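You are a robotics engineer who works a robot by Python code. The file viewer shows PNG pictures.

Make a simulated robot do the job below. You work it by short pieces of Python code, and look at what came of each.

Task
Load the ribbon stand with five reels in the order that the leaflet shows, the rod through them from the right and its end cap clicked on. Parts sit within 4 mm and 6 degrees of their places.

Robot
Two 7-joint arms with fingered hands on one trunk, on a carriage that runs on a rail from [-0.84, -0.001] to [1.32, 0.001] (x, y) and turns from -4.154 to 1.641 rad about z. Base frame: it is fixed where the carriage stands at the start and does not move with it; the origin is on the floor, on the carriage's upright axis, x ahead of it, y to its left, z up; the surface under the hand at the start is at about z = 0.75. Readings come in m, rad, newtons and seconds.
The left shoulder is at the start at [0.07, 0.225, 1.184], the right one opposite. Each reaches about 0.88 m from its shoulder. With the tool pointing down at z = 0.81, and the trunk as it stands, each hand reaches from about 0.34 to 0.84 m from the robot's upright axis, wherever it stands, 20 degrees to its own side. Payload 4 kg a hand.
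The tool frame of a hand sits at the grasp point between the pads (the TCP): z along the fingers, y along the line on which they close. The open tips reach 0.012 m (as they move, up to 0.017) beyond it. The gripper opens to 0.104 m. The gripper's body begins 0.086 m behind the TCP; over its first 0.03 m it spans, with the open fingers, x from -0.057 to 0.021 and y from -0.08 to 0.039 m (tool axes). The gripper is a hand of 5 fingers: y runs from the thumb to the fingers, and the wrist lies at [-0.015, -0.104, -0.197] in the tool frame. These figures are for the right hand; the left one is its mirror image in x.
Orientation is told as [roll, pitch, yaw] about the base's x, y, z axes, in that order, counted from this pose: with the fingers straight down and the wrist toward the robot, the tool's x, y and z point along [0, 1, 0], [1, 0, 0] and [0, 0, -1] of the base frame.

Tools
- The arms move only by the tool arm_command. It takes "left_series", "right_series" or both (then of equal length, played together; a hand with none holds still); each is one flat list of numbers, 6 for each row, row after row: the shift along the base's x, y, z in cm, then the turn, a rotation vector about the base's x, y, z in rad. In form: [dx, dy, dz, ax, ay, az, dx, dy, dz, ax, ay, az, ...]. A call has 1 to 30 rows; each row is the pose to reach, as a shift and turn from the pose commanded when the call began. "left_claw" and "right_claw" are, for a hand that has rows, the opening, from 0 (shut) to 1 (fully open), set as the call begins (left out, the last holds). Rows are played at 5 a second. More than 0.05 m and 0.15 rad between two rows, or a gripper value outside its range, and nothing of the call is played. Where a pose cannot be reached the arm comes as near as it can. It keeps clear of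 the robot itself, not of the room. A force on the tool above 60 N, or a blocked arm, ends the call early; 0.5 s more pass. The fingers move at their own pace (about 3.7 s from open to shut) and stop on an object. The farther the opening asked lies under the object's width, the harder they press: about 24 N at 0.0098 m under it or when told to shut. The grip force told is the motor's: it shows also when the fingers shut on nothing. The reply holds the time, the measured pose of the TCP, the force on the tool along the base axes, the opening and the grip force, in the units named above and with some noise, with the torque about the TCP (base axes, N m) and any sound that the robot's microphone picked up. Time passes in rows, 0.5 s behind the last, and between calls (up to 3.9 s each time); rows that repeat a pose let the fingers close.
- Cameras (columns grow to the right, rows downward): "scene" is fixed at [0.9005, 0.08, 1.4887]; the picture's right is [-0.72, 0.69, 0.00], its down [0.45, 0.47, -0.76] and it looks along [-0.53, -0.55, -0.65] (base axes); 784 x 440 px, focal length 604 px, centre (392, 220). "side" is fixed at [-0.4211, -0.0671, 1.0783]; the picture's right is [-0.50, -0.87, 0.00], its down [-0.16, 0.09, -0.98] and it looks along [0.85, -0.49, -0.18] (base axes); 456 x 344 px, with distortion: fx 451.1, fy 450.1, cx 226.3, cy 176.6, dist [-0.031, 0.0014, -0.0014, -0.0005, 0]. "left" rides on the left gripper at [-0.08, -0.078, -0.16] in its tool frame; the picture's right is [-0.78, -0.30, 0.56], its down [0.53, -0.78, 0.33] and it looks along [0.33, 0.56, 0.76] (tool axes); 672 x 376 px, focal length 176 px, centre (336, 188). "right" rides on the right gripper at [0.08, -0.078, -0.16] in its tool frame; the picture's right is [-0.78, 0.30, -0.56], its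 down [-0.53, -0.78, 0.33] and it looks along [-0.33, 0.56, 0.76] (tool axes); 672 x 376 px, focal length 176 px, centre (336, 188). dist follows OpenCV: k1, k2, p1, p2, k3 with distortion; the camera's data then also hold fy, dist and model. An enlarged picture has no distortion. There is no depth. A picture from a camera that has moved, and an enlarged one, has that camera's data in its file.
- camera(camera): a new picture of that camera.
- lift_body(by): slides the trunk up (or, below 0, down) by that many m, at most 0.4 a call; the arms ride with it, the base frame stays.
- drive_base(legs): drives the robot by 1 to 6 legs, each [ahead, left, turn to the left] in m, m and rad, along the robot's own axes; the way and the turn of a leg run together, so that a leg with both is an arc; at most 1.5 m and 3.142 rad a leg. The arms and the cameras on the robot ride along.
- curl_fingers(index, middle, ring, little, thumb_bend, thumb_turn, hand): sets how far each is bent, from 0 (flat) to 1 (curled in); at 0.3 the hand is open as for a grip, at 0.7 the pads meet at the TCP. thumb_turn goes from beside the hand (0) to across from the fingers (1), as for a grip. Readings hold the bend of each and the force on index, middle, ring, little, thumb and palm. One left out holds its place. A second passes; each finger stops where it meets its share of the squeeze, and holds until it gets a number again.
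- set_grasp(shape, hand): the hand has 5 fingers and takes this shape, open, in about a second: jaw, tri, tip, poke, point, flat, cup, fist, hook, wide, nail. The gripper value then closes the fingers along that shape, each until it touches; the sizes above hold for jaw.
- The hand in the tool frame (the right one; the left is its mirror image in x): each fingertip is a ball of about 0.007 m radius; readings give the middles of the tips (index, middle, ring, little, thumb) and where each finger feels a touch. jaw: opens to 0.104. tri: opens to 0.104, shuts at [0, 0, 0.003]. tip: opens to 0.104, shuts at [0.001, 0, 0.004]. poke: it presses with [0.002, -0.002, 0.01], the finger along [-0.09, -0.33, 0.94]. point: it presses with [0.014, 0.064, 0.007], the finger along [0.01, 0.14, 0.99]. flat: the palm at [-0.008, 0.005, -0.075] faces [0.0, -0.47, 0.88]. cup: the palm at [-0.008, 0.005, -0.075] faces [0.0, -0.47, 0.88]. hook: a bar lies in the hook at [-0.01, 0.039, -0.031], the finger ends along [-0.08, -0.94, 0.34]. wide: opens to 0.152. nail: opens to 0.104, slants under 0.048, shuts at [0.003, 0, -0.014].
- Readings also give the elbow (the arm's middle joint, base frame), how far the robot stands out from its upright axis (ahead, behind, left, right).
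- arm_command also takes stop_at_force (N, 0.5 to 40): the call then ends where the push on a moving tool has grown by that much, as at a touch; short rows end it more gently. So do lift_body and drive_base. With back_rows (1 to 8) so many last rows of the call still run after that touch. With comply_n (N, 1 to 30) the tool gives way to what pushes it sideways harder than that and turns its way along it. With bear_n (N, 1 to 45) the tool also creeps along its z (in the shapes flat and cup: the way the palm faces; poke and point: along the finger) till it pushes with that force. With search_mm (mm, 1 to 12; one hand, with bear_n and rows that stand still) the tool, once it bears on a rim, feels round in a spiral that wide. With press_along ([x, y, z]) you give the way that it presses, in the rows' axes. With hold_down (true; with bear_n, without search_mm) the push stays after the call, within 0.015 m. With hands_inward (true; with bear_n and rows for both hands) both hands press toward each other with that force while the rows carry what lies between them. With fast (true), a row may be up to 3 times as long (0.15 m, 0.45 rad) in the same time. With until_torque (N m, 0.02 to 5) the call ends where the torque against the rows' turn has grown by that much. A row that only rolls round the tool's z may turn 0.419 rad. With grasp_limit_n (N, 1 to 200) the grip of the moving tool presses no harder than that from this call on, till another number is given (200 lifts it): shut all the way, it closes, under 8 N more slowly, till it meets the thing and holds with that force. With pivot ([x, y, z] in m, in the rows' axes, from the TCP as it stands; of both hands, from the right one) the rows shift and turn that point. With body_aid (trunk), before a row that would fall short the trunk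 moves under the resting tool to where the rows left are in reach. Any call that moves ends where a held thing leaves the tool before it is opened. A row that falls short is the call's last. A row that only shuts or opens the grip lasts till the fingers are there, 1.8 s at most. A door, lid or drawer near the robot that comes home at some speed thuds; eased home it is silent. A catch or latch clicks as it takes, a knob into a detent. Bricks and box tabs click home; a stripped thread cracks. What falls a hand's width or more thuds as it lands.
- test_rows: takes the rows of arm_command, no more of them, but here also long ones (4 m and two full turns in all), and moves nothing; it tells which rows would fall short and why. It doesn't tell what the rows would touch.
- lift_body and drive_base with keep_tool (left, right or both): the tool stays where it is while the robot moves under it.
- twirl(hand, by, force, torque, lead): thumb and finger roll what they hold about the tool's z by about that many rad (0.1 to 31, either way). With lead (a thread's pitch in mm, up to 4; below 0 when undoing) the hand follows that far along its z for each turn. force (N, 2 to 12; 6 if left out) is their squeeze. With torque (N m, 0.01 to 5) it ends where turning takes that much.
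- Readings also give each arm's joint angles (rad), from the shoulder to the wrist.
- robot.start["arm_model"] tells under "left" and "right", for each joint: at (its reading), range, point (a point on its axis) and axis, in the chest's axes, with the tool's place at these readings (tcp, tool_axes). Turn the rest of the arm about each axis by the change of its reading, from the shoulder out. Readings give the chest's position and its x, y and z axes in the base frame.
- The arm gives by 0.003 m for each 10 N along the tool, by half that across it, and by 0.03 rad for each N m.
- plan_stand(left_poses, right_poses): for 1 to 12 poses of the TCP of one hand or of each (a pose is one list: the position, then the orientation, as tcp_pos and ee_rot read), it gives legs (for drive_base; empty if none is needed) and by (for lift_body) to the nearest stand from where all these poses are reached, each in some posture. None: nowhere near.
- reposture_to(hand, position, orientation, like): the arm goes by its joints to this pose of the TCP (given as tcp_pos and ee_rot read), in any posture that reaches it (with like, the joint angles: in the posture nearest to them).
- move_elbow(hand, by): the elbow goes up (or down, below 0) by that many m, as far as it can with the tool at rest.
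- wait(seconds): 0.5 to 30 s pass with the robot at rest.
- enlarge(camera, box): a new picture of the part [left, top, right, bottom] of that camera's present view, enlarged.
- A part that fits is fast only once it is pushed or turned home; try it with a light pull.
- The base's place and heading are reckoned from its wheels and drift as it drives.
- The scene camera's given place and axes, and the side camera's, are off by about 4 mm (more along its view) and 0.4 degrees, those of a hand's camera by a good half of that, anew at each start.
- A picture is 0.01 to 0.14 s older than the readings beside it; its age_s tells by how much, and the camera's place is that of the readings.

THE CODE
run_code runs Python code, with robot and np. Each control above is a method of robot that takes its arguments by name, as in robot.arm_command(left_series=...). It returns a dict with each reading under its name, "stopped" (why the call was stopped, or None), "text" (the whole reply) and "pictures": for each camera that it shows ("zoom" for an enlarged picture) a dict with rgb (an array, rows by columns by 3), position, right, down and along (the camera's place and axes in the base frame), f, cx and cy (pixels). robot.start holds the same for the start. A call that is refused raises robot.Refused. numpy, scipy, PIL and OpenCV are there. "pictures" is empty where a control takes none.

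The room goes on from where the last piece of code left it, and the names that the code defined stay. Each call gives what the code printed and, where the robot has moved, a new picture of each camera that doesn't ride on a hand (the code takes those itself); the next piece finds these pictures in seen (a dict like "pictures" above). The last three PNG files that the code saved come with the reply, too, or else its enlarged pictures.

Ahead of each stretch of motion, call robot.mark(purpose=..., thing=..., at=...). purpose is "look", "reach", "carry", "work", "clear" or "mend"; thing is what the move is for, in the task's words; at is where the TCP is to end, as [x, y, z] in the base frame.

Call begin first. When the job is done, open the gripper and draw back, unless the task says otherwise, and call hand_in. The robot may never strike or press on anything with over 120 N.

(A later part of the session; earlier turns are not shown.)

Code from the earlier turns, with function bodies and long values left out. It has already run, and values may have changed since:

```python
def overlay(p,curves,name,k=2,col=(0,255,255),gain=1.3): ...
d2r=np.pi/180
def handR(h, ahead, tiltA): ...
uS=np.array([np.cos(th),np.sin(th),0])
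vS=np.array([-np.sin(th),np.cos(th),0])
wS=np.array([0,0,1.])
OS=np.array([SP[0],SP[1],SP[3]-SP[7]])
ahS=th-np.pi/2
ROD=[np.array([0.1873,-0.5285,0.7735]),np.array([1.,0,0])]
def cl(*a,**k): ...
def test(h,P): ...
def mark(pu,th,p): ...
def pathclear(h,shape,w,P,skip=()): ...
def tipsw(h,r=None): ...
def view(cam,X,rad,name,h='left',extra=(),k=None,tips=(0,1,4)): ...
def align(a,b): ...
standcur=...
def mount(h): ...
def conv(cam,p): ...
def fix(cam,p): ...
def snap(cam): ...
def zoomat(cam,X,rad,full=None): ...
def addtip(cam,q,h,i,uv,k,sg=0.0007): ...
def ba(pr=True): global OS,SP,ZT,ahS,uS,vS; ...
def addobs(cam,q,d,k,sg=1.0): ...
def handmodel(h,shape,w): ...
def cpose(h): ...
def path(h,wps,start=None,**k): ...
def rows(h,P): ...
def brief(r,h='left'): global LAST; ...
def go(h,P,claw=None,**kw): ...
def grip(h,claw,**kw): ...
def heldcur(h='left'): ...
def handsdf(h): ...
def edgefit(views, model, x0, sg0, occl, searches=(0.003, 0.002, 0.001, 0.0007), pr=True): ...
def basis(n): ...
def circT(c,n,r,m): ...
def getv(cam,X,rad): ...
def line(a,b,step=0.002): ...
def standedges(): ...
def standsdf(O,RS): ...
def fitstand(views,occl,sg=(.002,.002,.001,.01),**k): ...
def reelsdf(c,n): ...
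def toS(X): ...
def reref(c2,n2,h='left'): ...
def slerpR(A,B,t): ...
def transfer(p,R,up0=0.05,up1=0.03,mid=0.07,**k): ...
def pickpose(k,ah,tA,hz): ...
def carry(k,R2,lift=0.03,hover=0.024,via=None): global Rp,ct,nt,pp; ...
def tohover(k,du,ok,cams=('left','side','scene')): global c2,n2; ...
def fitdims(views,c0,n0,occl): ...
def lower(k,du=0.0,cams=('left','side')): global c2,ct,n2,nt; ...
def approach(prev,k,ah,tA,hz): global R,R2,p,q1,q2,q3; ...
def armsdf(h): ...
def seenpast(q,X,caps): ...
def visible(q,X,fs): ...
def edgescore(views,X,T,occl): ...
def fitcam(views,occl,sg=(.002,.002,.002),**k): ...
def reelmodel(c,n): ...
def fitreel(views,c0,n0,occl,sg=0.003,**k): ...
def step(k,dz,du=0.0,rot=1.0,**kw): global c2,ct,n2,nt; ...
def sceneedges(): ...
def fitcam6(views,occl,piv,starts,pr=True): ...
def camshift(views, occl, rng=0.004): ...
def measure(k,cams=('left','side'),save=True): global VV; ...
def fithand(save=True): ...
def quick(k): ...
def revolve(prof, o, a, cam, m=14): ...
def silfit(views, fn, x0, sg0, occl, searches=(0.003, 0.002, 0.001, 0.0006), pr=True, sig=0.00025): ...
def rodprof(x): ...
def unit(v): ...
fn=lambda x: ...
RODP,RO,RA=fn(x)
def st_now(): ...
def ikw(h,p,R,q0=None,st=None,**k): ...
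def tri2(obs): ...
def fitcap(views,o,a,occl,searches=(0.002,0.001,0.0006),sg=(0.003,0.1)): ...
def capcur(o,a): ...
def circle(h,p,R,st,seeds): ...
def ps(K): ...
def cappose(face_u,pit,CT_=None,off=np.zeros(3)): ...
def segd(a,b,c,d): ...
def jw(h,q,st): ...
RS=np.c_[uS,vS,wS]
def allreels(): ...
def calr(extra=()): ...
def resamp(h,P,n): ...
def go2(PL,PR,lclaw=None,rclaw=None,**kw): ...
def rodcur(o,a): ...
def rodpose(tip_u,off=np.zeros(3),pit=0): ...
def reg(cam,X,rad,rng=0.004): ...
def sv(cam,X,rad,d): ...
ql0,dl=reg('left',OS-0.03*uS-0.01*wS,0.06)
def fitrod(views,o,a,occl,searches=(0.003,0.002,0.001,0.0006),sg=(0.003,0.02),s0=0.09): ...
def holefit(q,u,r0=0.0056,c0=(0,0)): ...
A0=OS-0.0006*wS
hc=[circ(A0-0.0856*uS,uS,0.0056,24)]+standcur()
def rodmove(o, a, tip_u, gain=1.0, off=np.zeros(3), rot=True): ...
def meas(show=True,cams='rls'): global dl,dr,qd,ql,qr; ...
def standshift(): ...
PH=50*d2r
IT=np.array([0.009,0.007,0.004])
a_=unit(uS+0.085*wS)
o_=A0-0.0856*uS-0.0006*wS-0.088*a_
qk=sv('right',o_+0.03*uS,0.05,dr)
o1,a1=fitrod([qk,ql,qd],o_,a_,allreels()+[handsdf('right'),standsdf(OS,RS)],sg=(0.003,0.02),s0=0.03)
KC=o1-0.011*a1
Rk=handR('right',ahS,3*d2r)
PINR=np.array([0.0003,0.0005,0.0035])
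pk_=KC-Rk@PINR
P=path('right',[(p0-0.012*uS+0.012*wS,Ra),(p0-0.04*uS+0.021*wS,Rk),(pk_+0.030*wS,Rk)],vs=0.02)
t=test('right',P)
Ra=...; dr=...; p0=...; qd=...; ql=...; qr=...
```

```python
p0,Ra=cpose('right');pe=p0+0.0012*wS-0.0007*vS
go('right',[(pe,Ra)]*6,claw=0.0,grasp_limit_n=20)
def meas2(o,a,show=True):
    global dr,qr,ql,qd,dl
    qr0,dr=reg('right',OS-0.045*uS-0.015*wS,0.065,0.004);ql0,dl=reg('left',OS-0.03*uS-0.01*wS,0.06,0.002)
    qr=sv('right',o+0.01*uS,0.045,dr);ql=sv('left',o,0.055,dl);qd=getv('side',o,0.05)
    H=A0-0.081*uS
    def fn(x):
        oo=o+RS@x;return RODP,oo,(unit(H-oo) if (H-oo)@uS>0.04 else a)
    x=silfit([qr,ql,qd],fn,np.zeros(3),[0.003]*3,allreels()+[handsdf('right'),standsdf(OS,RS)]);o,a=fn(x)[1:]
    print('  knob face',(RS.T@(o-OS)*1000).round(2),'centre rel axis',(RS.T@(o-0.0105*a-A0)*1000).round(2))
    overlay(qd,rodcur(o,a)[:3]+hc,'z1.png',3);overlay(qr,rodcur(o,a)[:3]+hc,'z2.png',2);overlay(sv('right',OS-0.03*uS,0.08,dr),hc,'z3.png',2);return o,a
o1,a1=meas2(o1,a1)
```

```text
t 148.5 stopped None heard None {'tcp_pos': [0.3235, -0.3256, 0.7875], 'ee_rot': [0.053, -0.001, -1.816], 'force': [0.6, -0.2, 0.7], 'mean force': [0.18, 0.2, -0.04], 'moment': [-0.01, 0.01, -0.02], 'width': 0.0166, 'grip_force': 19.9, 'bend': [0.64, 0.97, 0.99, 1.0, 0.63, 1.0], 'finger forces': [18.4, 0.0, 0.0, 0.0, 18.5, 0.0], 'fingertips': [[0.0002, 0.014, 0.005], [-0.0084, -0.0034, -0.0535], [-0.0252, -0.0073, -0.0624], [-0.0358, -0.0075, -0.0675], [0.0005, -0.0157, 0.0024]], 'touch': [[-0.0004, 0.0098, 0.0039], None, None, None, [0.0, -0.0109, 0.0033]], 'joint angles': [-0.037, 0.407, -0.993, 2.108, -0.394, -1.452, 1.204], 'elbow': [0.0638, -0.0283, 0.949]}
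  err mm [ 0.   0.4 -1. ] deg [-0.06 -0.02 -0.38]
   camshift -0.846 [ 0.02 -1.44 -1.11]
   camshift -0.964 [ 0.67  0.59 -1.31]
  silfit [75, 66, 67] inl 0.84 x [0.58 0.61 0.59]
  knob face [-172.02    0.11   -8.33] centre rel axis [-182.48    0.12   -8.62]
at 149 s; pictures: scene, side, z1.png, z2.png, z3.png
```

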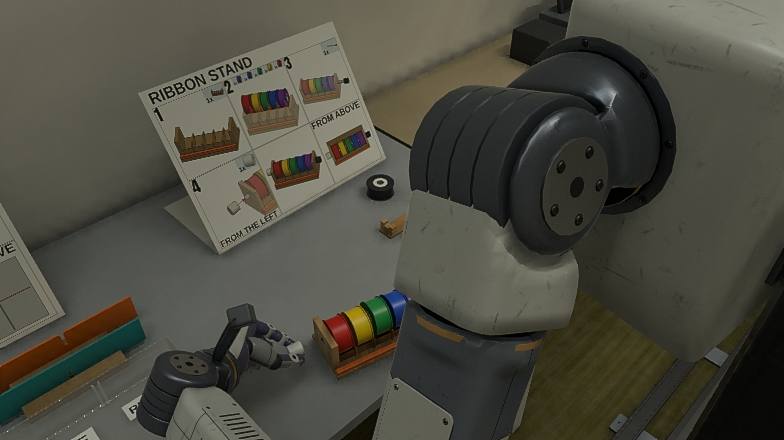

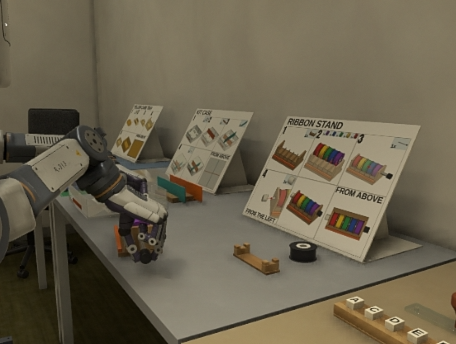

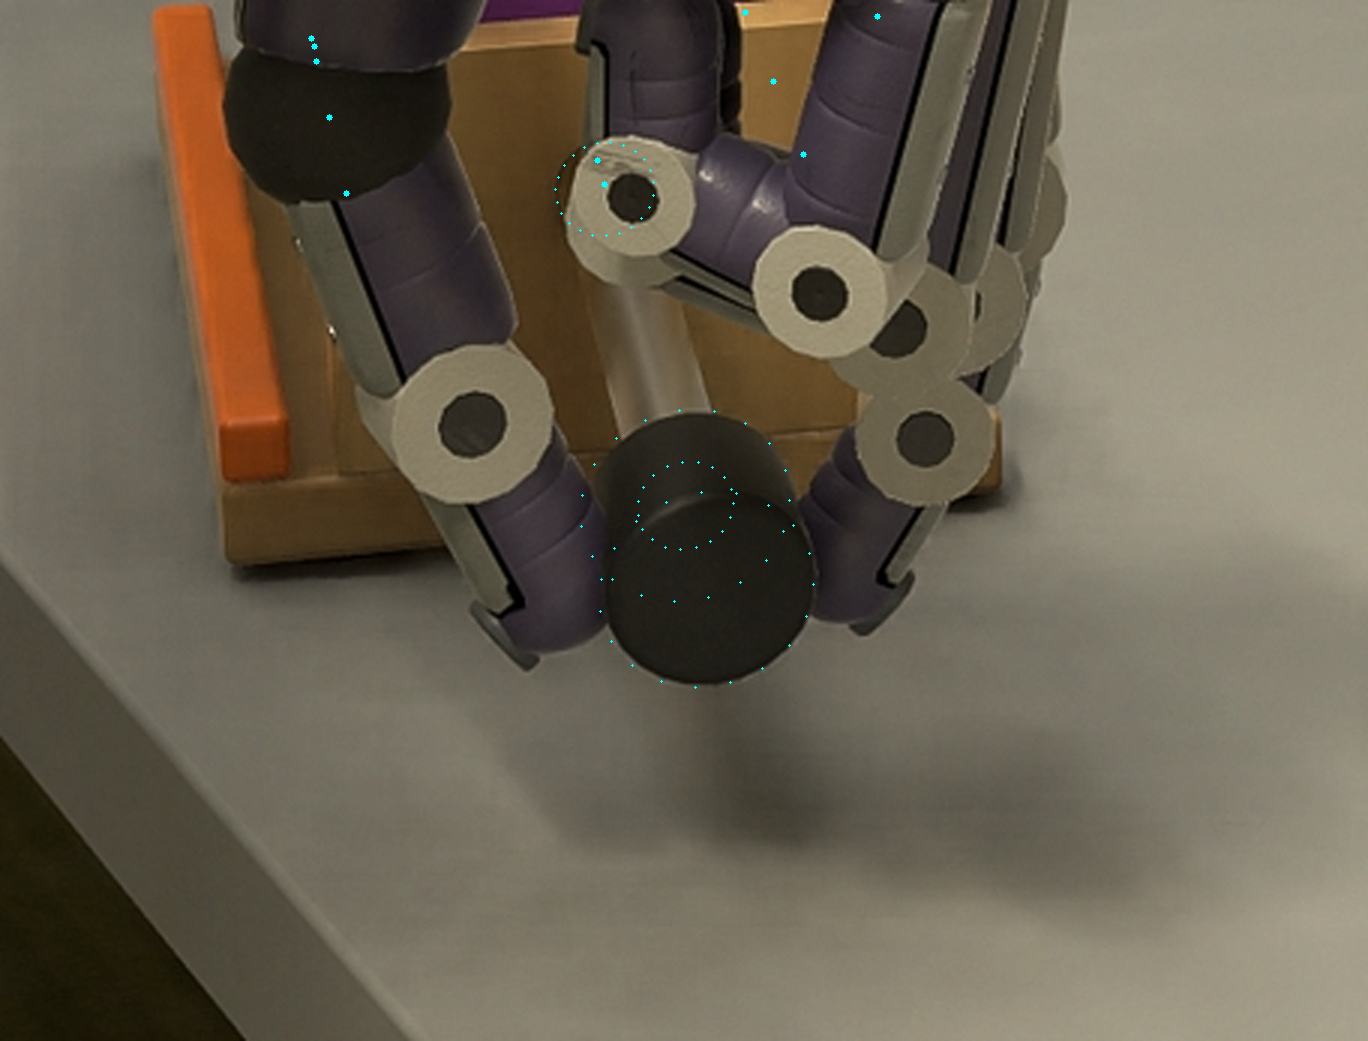

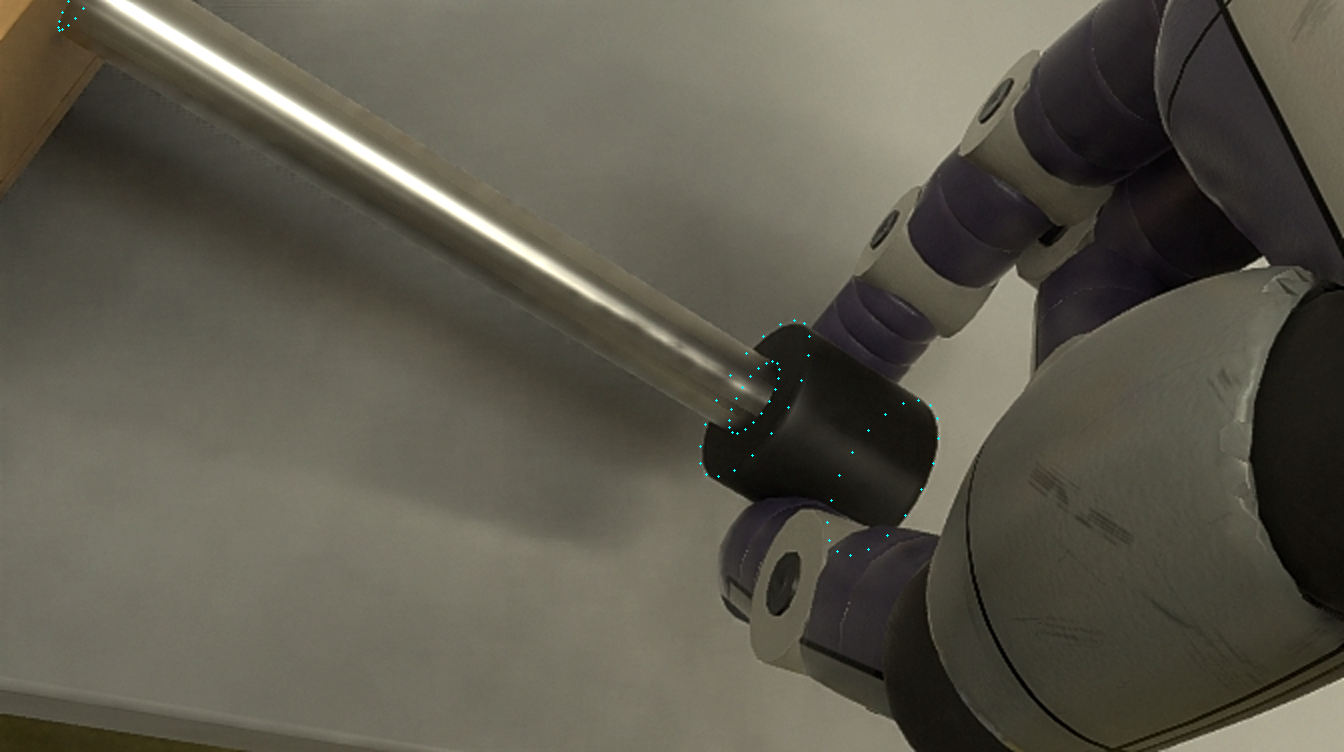

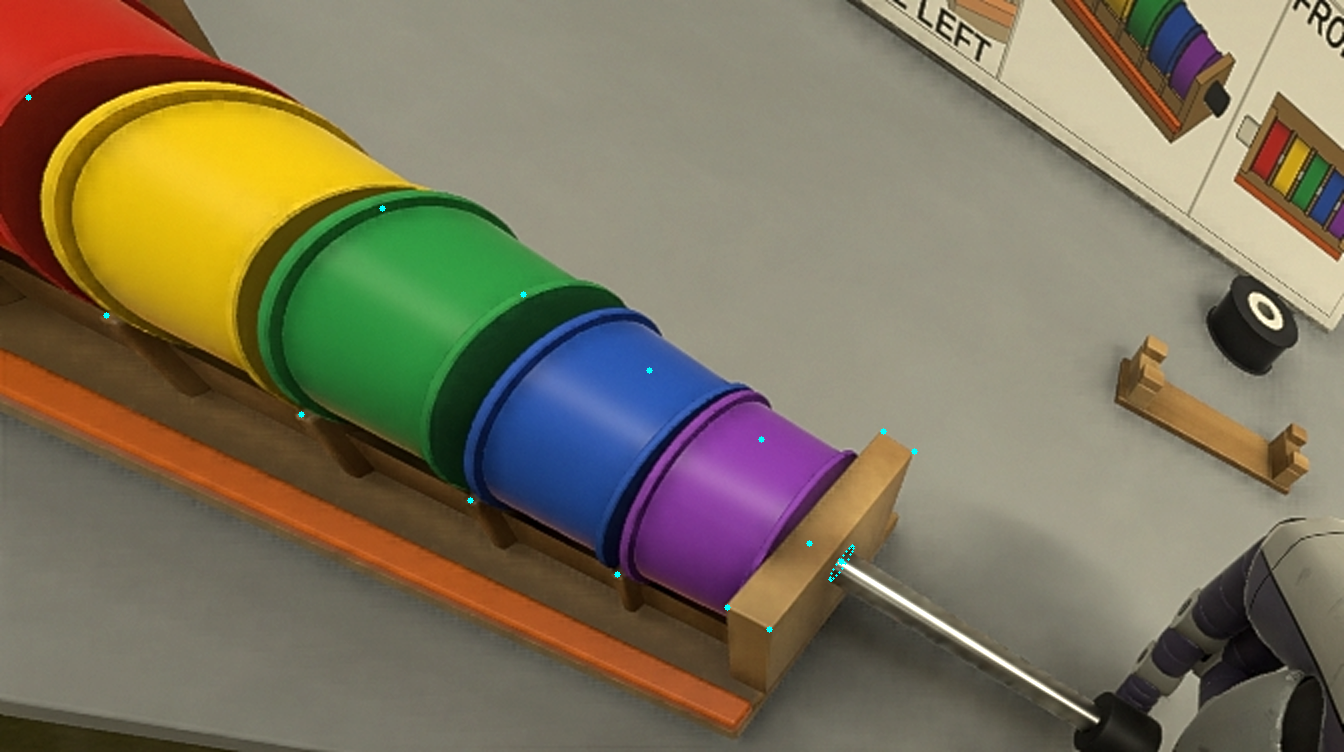

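```python
p0,Ra=cpose('right');Re=align(a1,uS)@Ra;pb=p0+Ra@PINR+0.0082*wS-0.0002*vS-Re@PINR
P=[(p0+(pb-p0)*s+d*uS,slerpR(Ra,Re,s)) for s,d in((0.25,0),(0.6,0.0003),(0.9,0.001),(1,0.003))]+[(pb+d*uS,Re) for d in(0.006,0.010,0.0145,0.019,0.0235,0.028,0.031)]
mark('work','rod',A0-0.096*uS+0.0035*wS);go('right',P,stop_at_force=3)
o1,a1=meas2(A0+uS*((o1-A0)@uS+0.031)-0.0004*wS,uS)
```

```text
t 152.0 stopped None heard None {'tcp_pos': [0.3526, -0.333, 0.796], 'ee_rot': [-0.03, -0.002, -1.807], 'force': [0.0, 0.1, -0.3], 'moment': [-0.02, 0.02, -0.02], 'width': 0.0166, 'grip_force': 19.3, 'bend': [0.64, 1.0, 1.0, 1.0, 0.63, 1.0], 'finger forces': [18.3, 0.0, 0.0, 0.1, 18.2, 0.0], 'fingertips': [[0.0002, 0.014, 0.005], [-0.0097, -0.0014, -0.0587], [-0.0262, -0.0053, -0.0649], [-0.0371, -0.0047, -0.0693], [0.0005, -0.0157, 0.0024]], 'touch': [[0.0, 0.0111, 0.0028], None, None, None, [0.0, -0.0111, 0.0026]], 'joint angles': [0.03, 0.276, -1.052, 2.042, -0.45, -1.59, 1.141], 'elbow': [0.1043, -0.0579, 0.9347]}
  err mm [-1.2  0.6 -0.7] deg [-0.15 -0.11  0.07]
   camshift -0.89 [-1.94 -1.05 -2.67]
   camshift -0.959 [ 0.78  0.64 -1.21]
  silfit [68, 55, 61] inl 0.76 x [ 0.27 -1.16  0.36]
  knob face [-140.75   -1.16   -0.64] centre rel axis [-151.25   -1.36   -0.05]
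at 152 s; pictures: scene, side, z1.png, z2.png, z3.png
```

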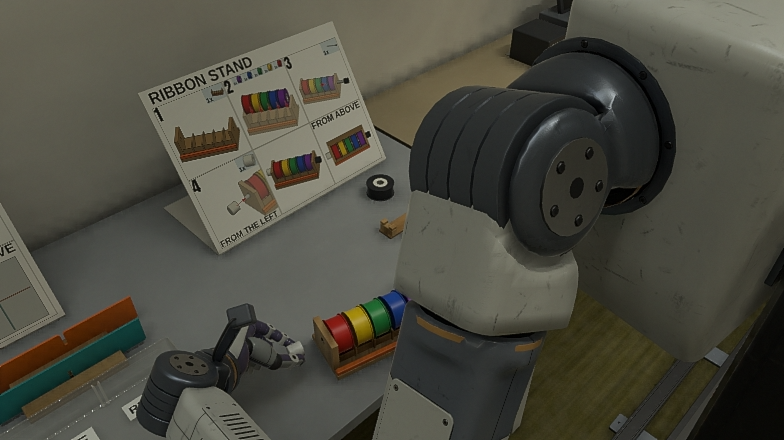

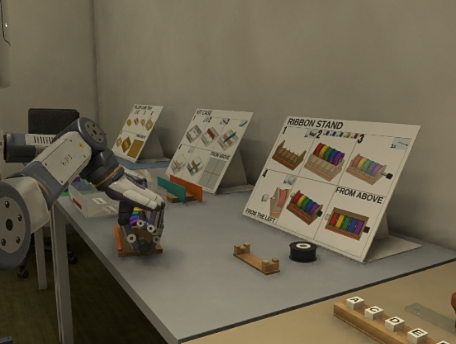

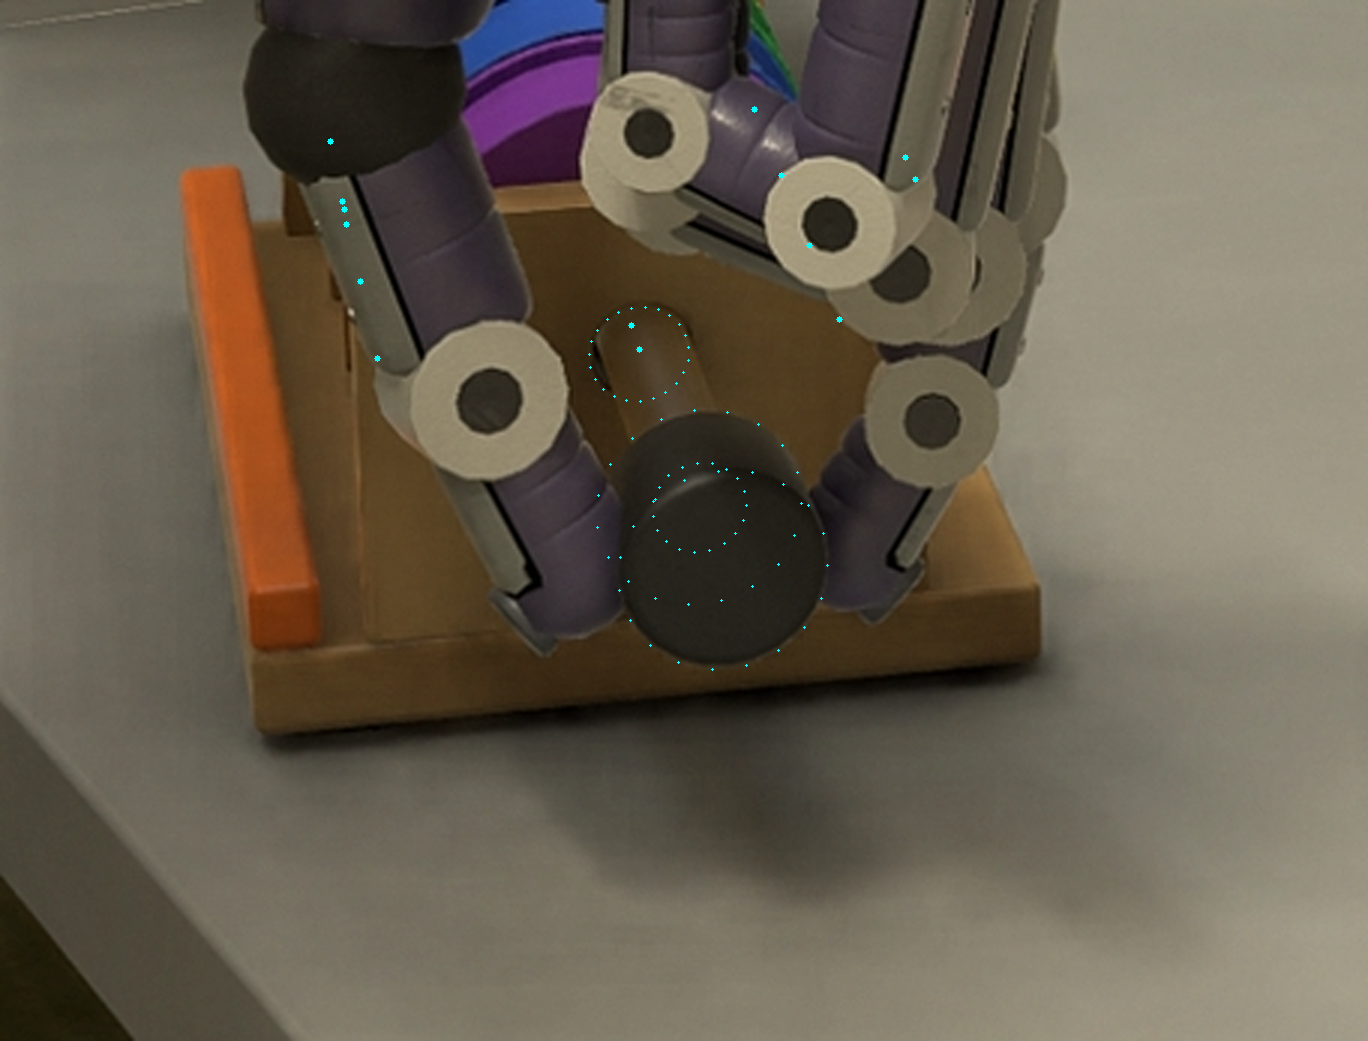

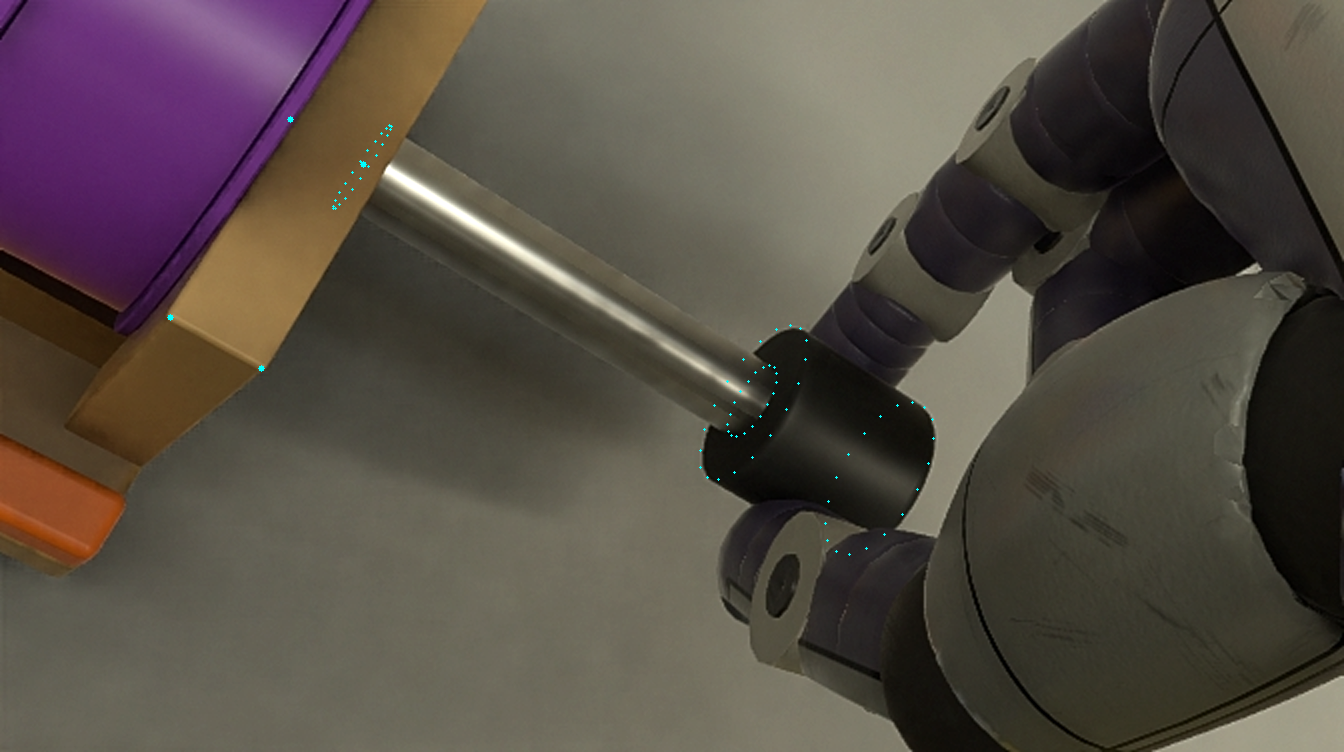

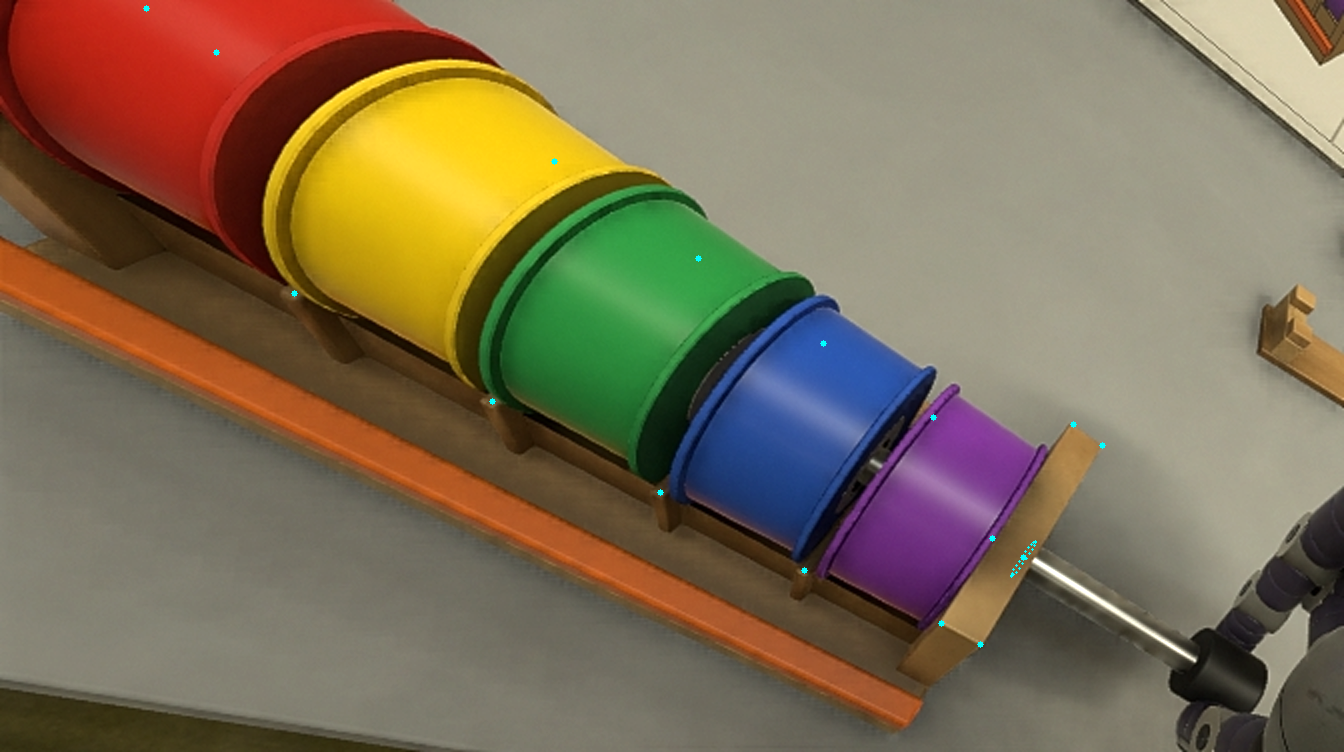

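```python
p0,Ra=cpose('right');pb=p0+0.0009*vS
P=[(pb+d*uS,Ra) for d in(0.002,0.005,0.009,0.0135,0.018,0.0225,0.026,0.029)]
go('right',P,stop_at_force=3)
o1,a1=meas2(A0+uS*((o1-A0)@uS+0.029)-0.0003*vS,uS)
```

```text
t 154.2 stopped None heard None {'tcp_pos': [0.3811, -0.3374, 0.7967], 'ee_rot': [-0.032, -0.002, -1.809], 'force': [-0.2, -0.7, -0.5], 'moment': [0.0, 0.02, 0.0], 'width': 0.0166, 'grip_force': 20.3, 'bend': [0.64, 1.0, 1.0, 1.0, 0.63, 1.0], 'finger forces': [18.3, 0.1, 0.0, 0.1, 18.2, 0.0], 'fingertips': [[0.0002, 0.014, 0.005], [-0.0097, -0.0014, -0.0587], [-0.0262, -0.0053, -0.0649], [-0.0371, -0.0047, -0.0693], [0.0005, -0.0157, 0.0024]], 'touch': [[-0.0003, 0.0104, 0.0034], None, None, None, [0.0003, -0.0107, 0.0029]], 'joint angles': [0.047, 0.192, -1.075, 1.983, -0.482, -1.613, 1.136], 'elbow': [0.1344, -0.067, 0.9322]}
  err mm [-1.1  2.1 -0. ] deg [-0.12  0.01 -0.04]
   camshift -0.892 [-1.35 -0.64 -3.6 ]
   camshift -1.001 [ 1.04  0.65 -0.94]
  silfit [50, 30, 45] inl 0.86 x [-0.8   1.24  1.65]
  knob face [-112.54    0.94    1.05] centre rel axis [-123.04    0.94    1.65]
at 154 s; pictures: scene, side, z1.png, z2.png, z3.png
```

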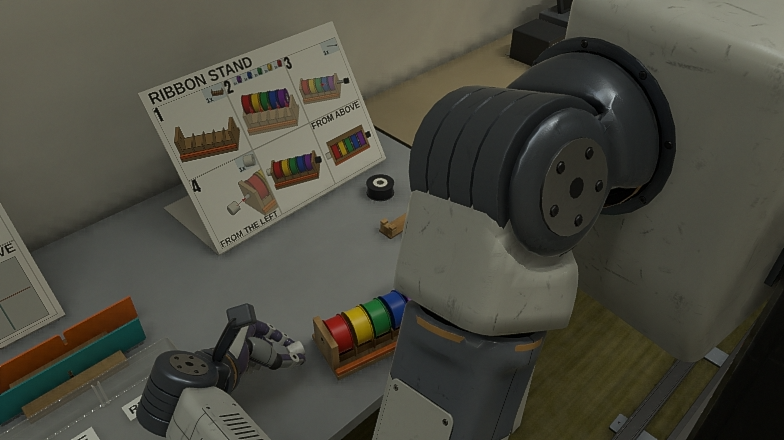

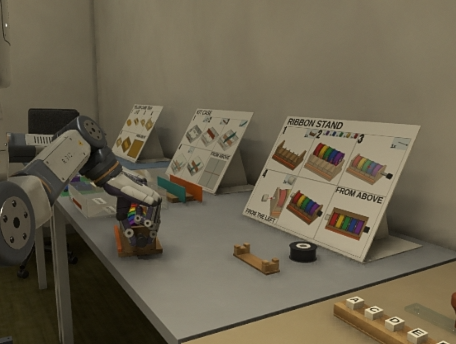

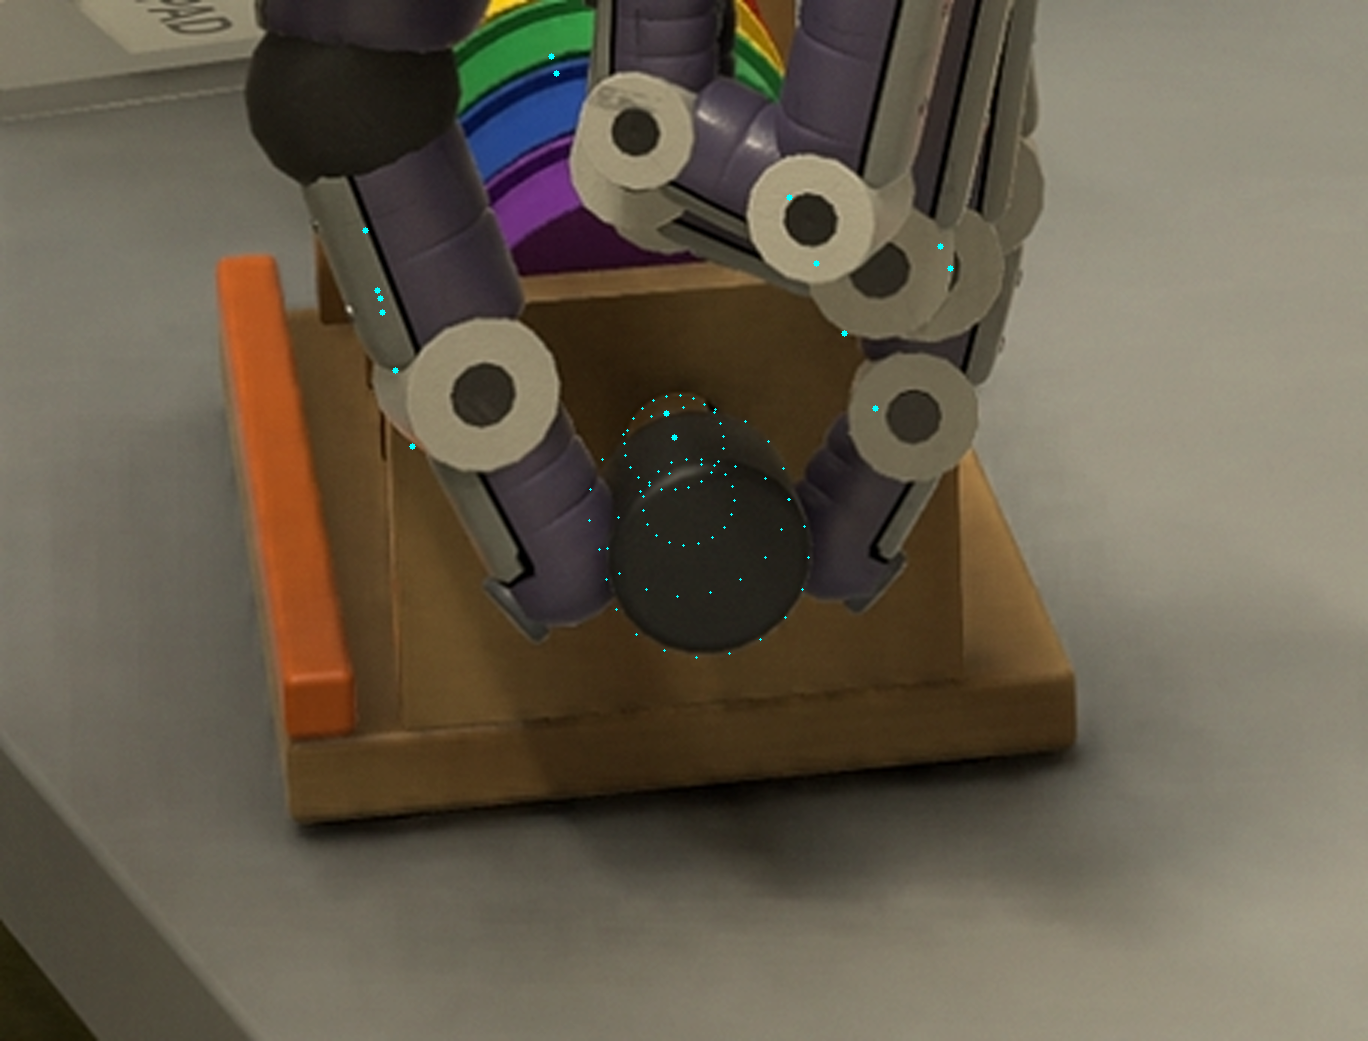

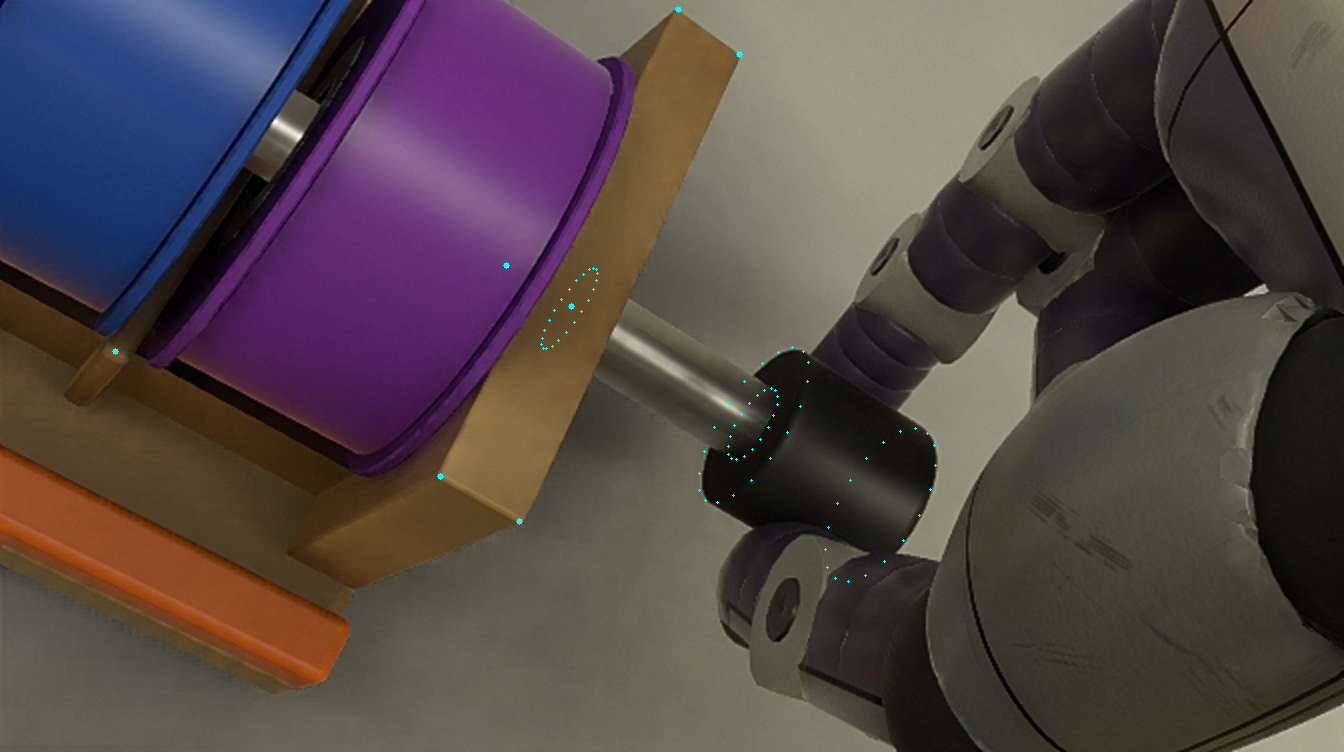

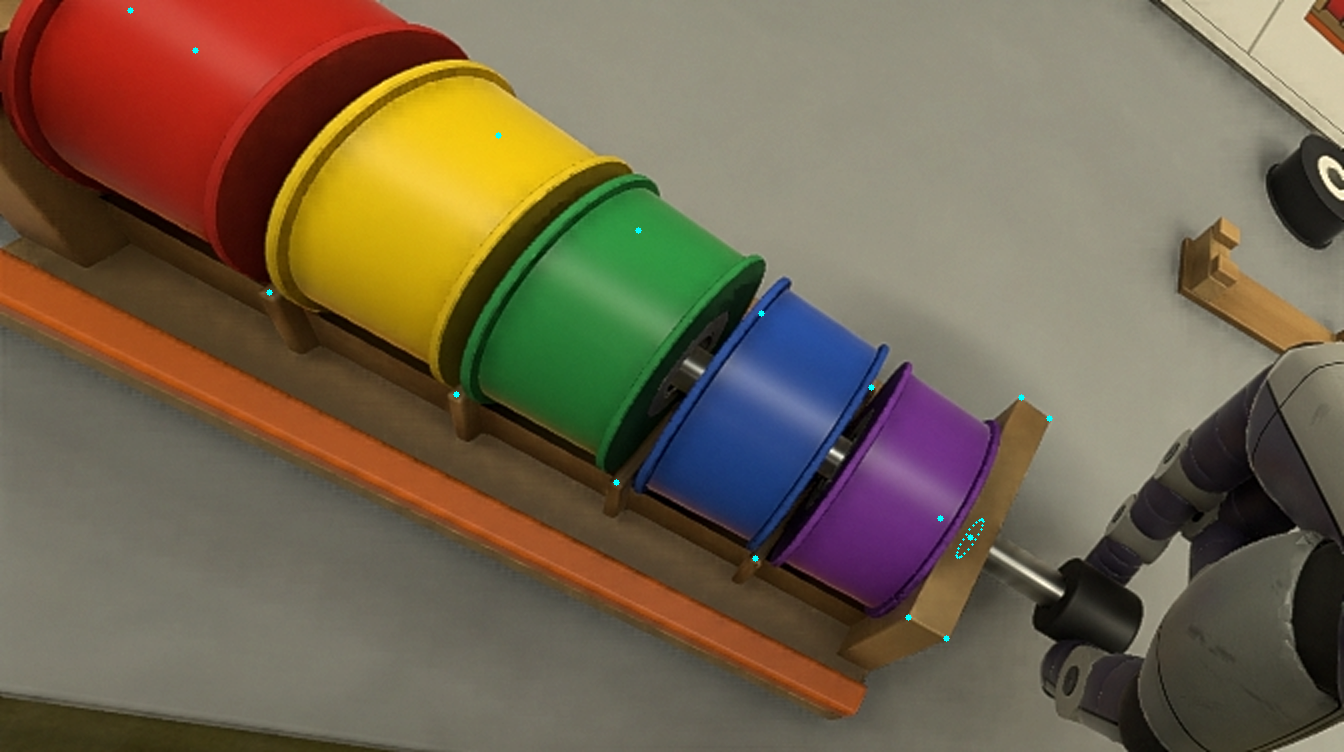

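```python
p0,Ra=cpose('right');pb=p0-0.0007*vS-0.0011*wS
P=[(pb+d*uS,Ra) for d in(0.0005,0.002,0.004,0.0065,0.009,0.0115,0.0135)]
go('right',P,stop_at_force=3)
o1,a1=meas2(A0+uS*((o1-A0)@uS+(cpose('right')[0]-p0)@uS),uS)
overlay(sv('left',OS+0.1*uS,0.025,dl),standcur(),'z3.png',2)
```

```text
t 155.9 stopped None heard None {'tcp_pos': [0.394, -0.3432, 0.7961], 'ee_rot': [-0.031, -0.003, -1.808], 'force': [-0.2, 0.7, 0.4], 'moment': [0.0, 0.0, 0.0], 'width': 0.0163, 'grip_force': 20.0, 'bend': [0.64, 1.0, 1.0, 1.0, 0.63, 1.0], 'finger forces': [18.2, 0.1, 0.0, 0.0, 18.4, 0.1], 'fingertips': [[0.0002, 0.014, 0.005], [-0.0097, -0.0014, -0.0587], [-0.0262, -0.0053, -0.0649], [-0.0371, -0.0047, -0.0693], [0.0005, -0.0157, 0.0024]], 'touch': [[-0.0006, 0.0109, 0.0027], None, None, None, [-0.0005, -0.0117, 0.0032]], 'joint angles': [0.068, 0.159, -1.091, 1.941, -0.483, -1.614, 1.15], 'elbow': [0.1424, -0.0753, 0.9293]}
  err mm [-1.2  0.2  0.5] deg [-0.19 -0.04  0.01]
   camshift -0.9 [-1.23 -1.22 -2.28]
   camshift -0.98 [ 0.96  0.68 -1.07]
  silfit [40, 14, 43] inl 0.72 x [ 0.28 -1.06 -0.15]
  knob face [-98.76  -1.06  -0.75] centre rel axis [-109.26   -1.06   -0.15]
at 156 s; pictures: scene, side, z1.png, z2.png, z3.png
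```

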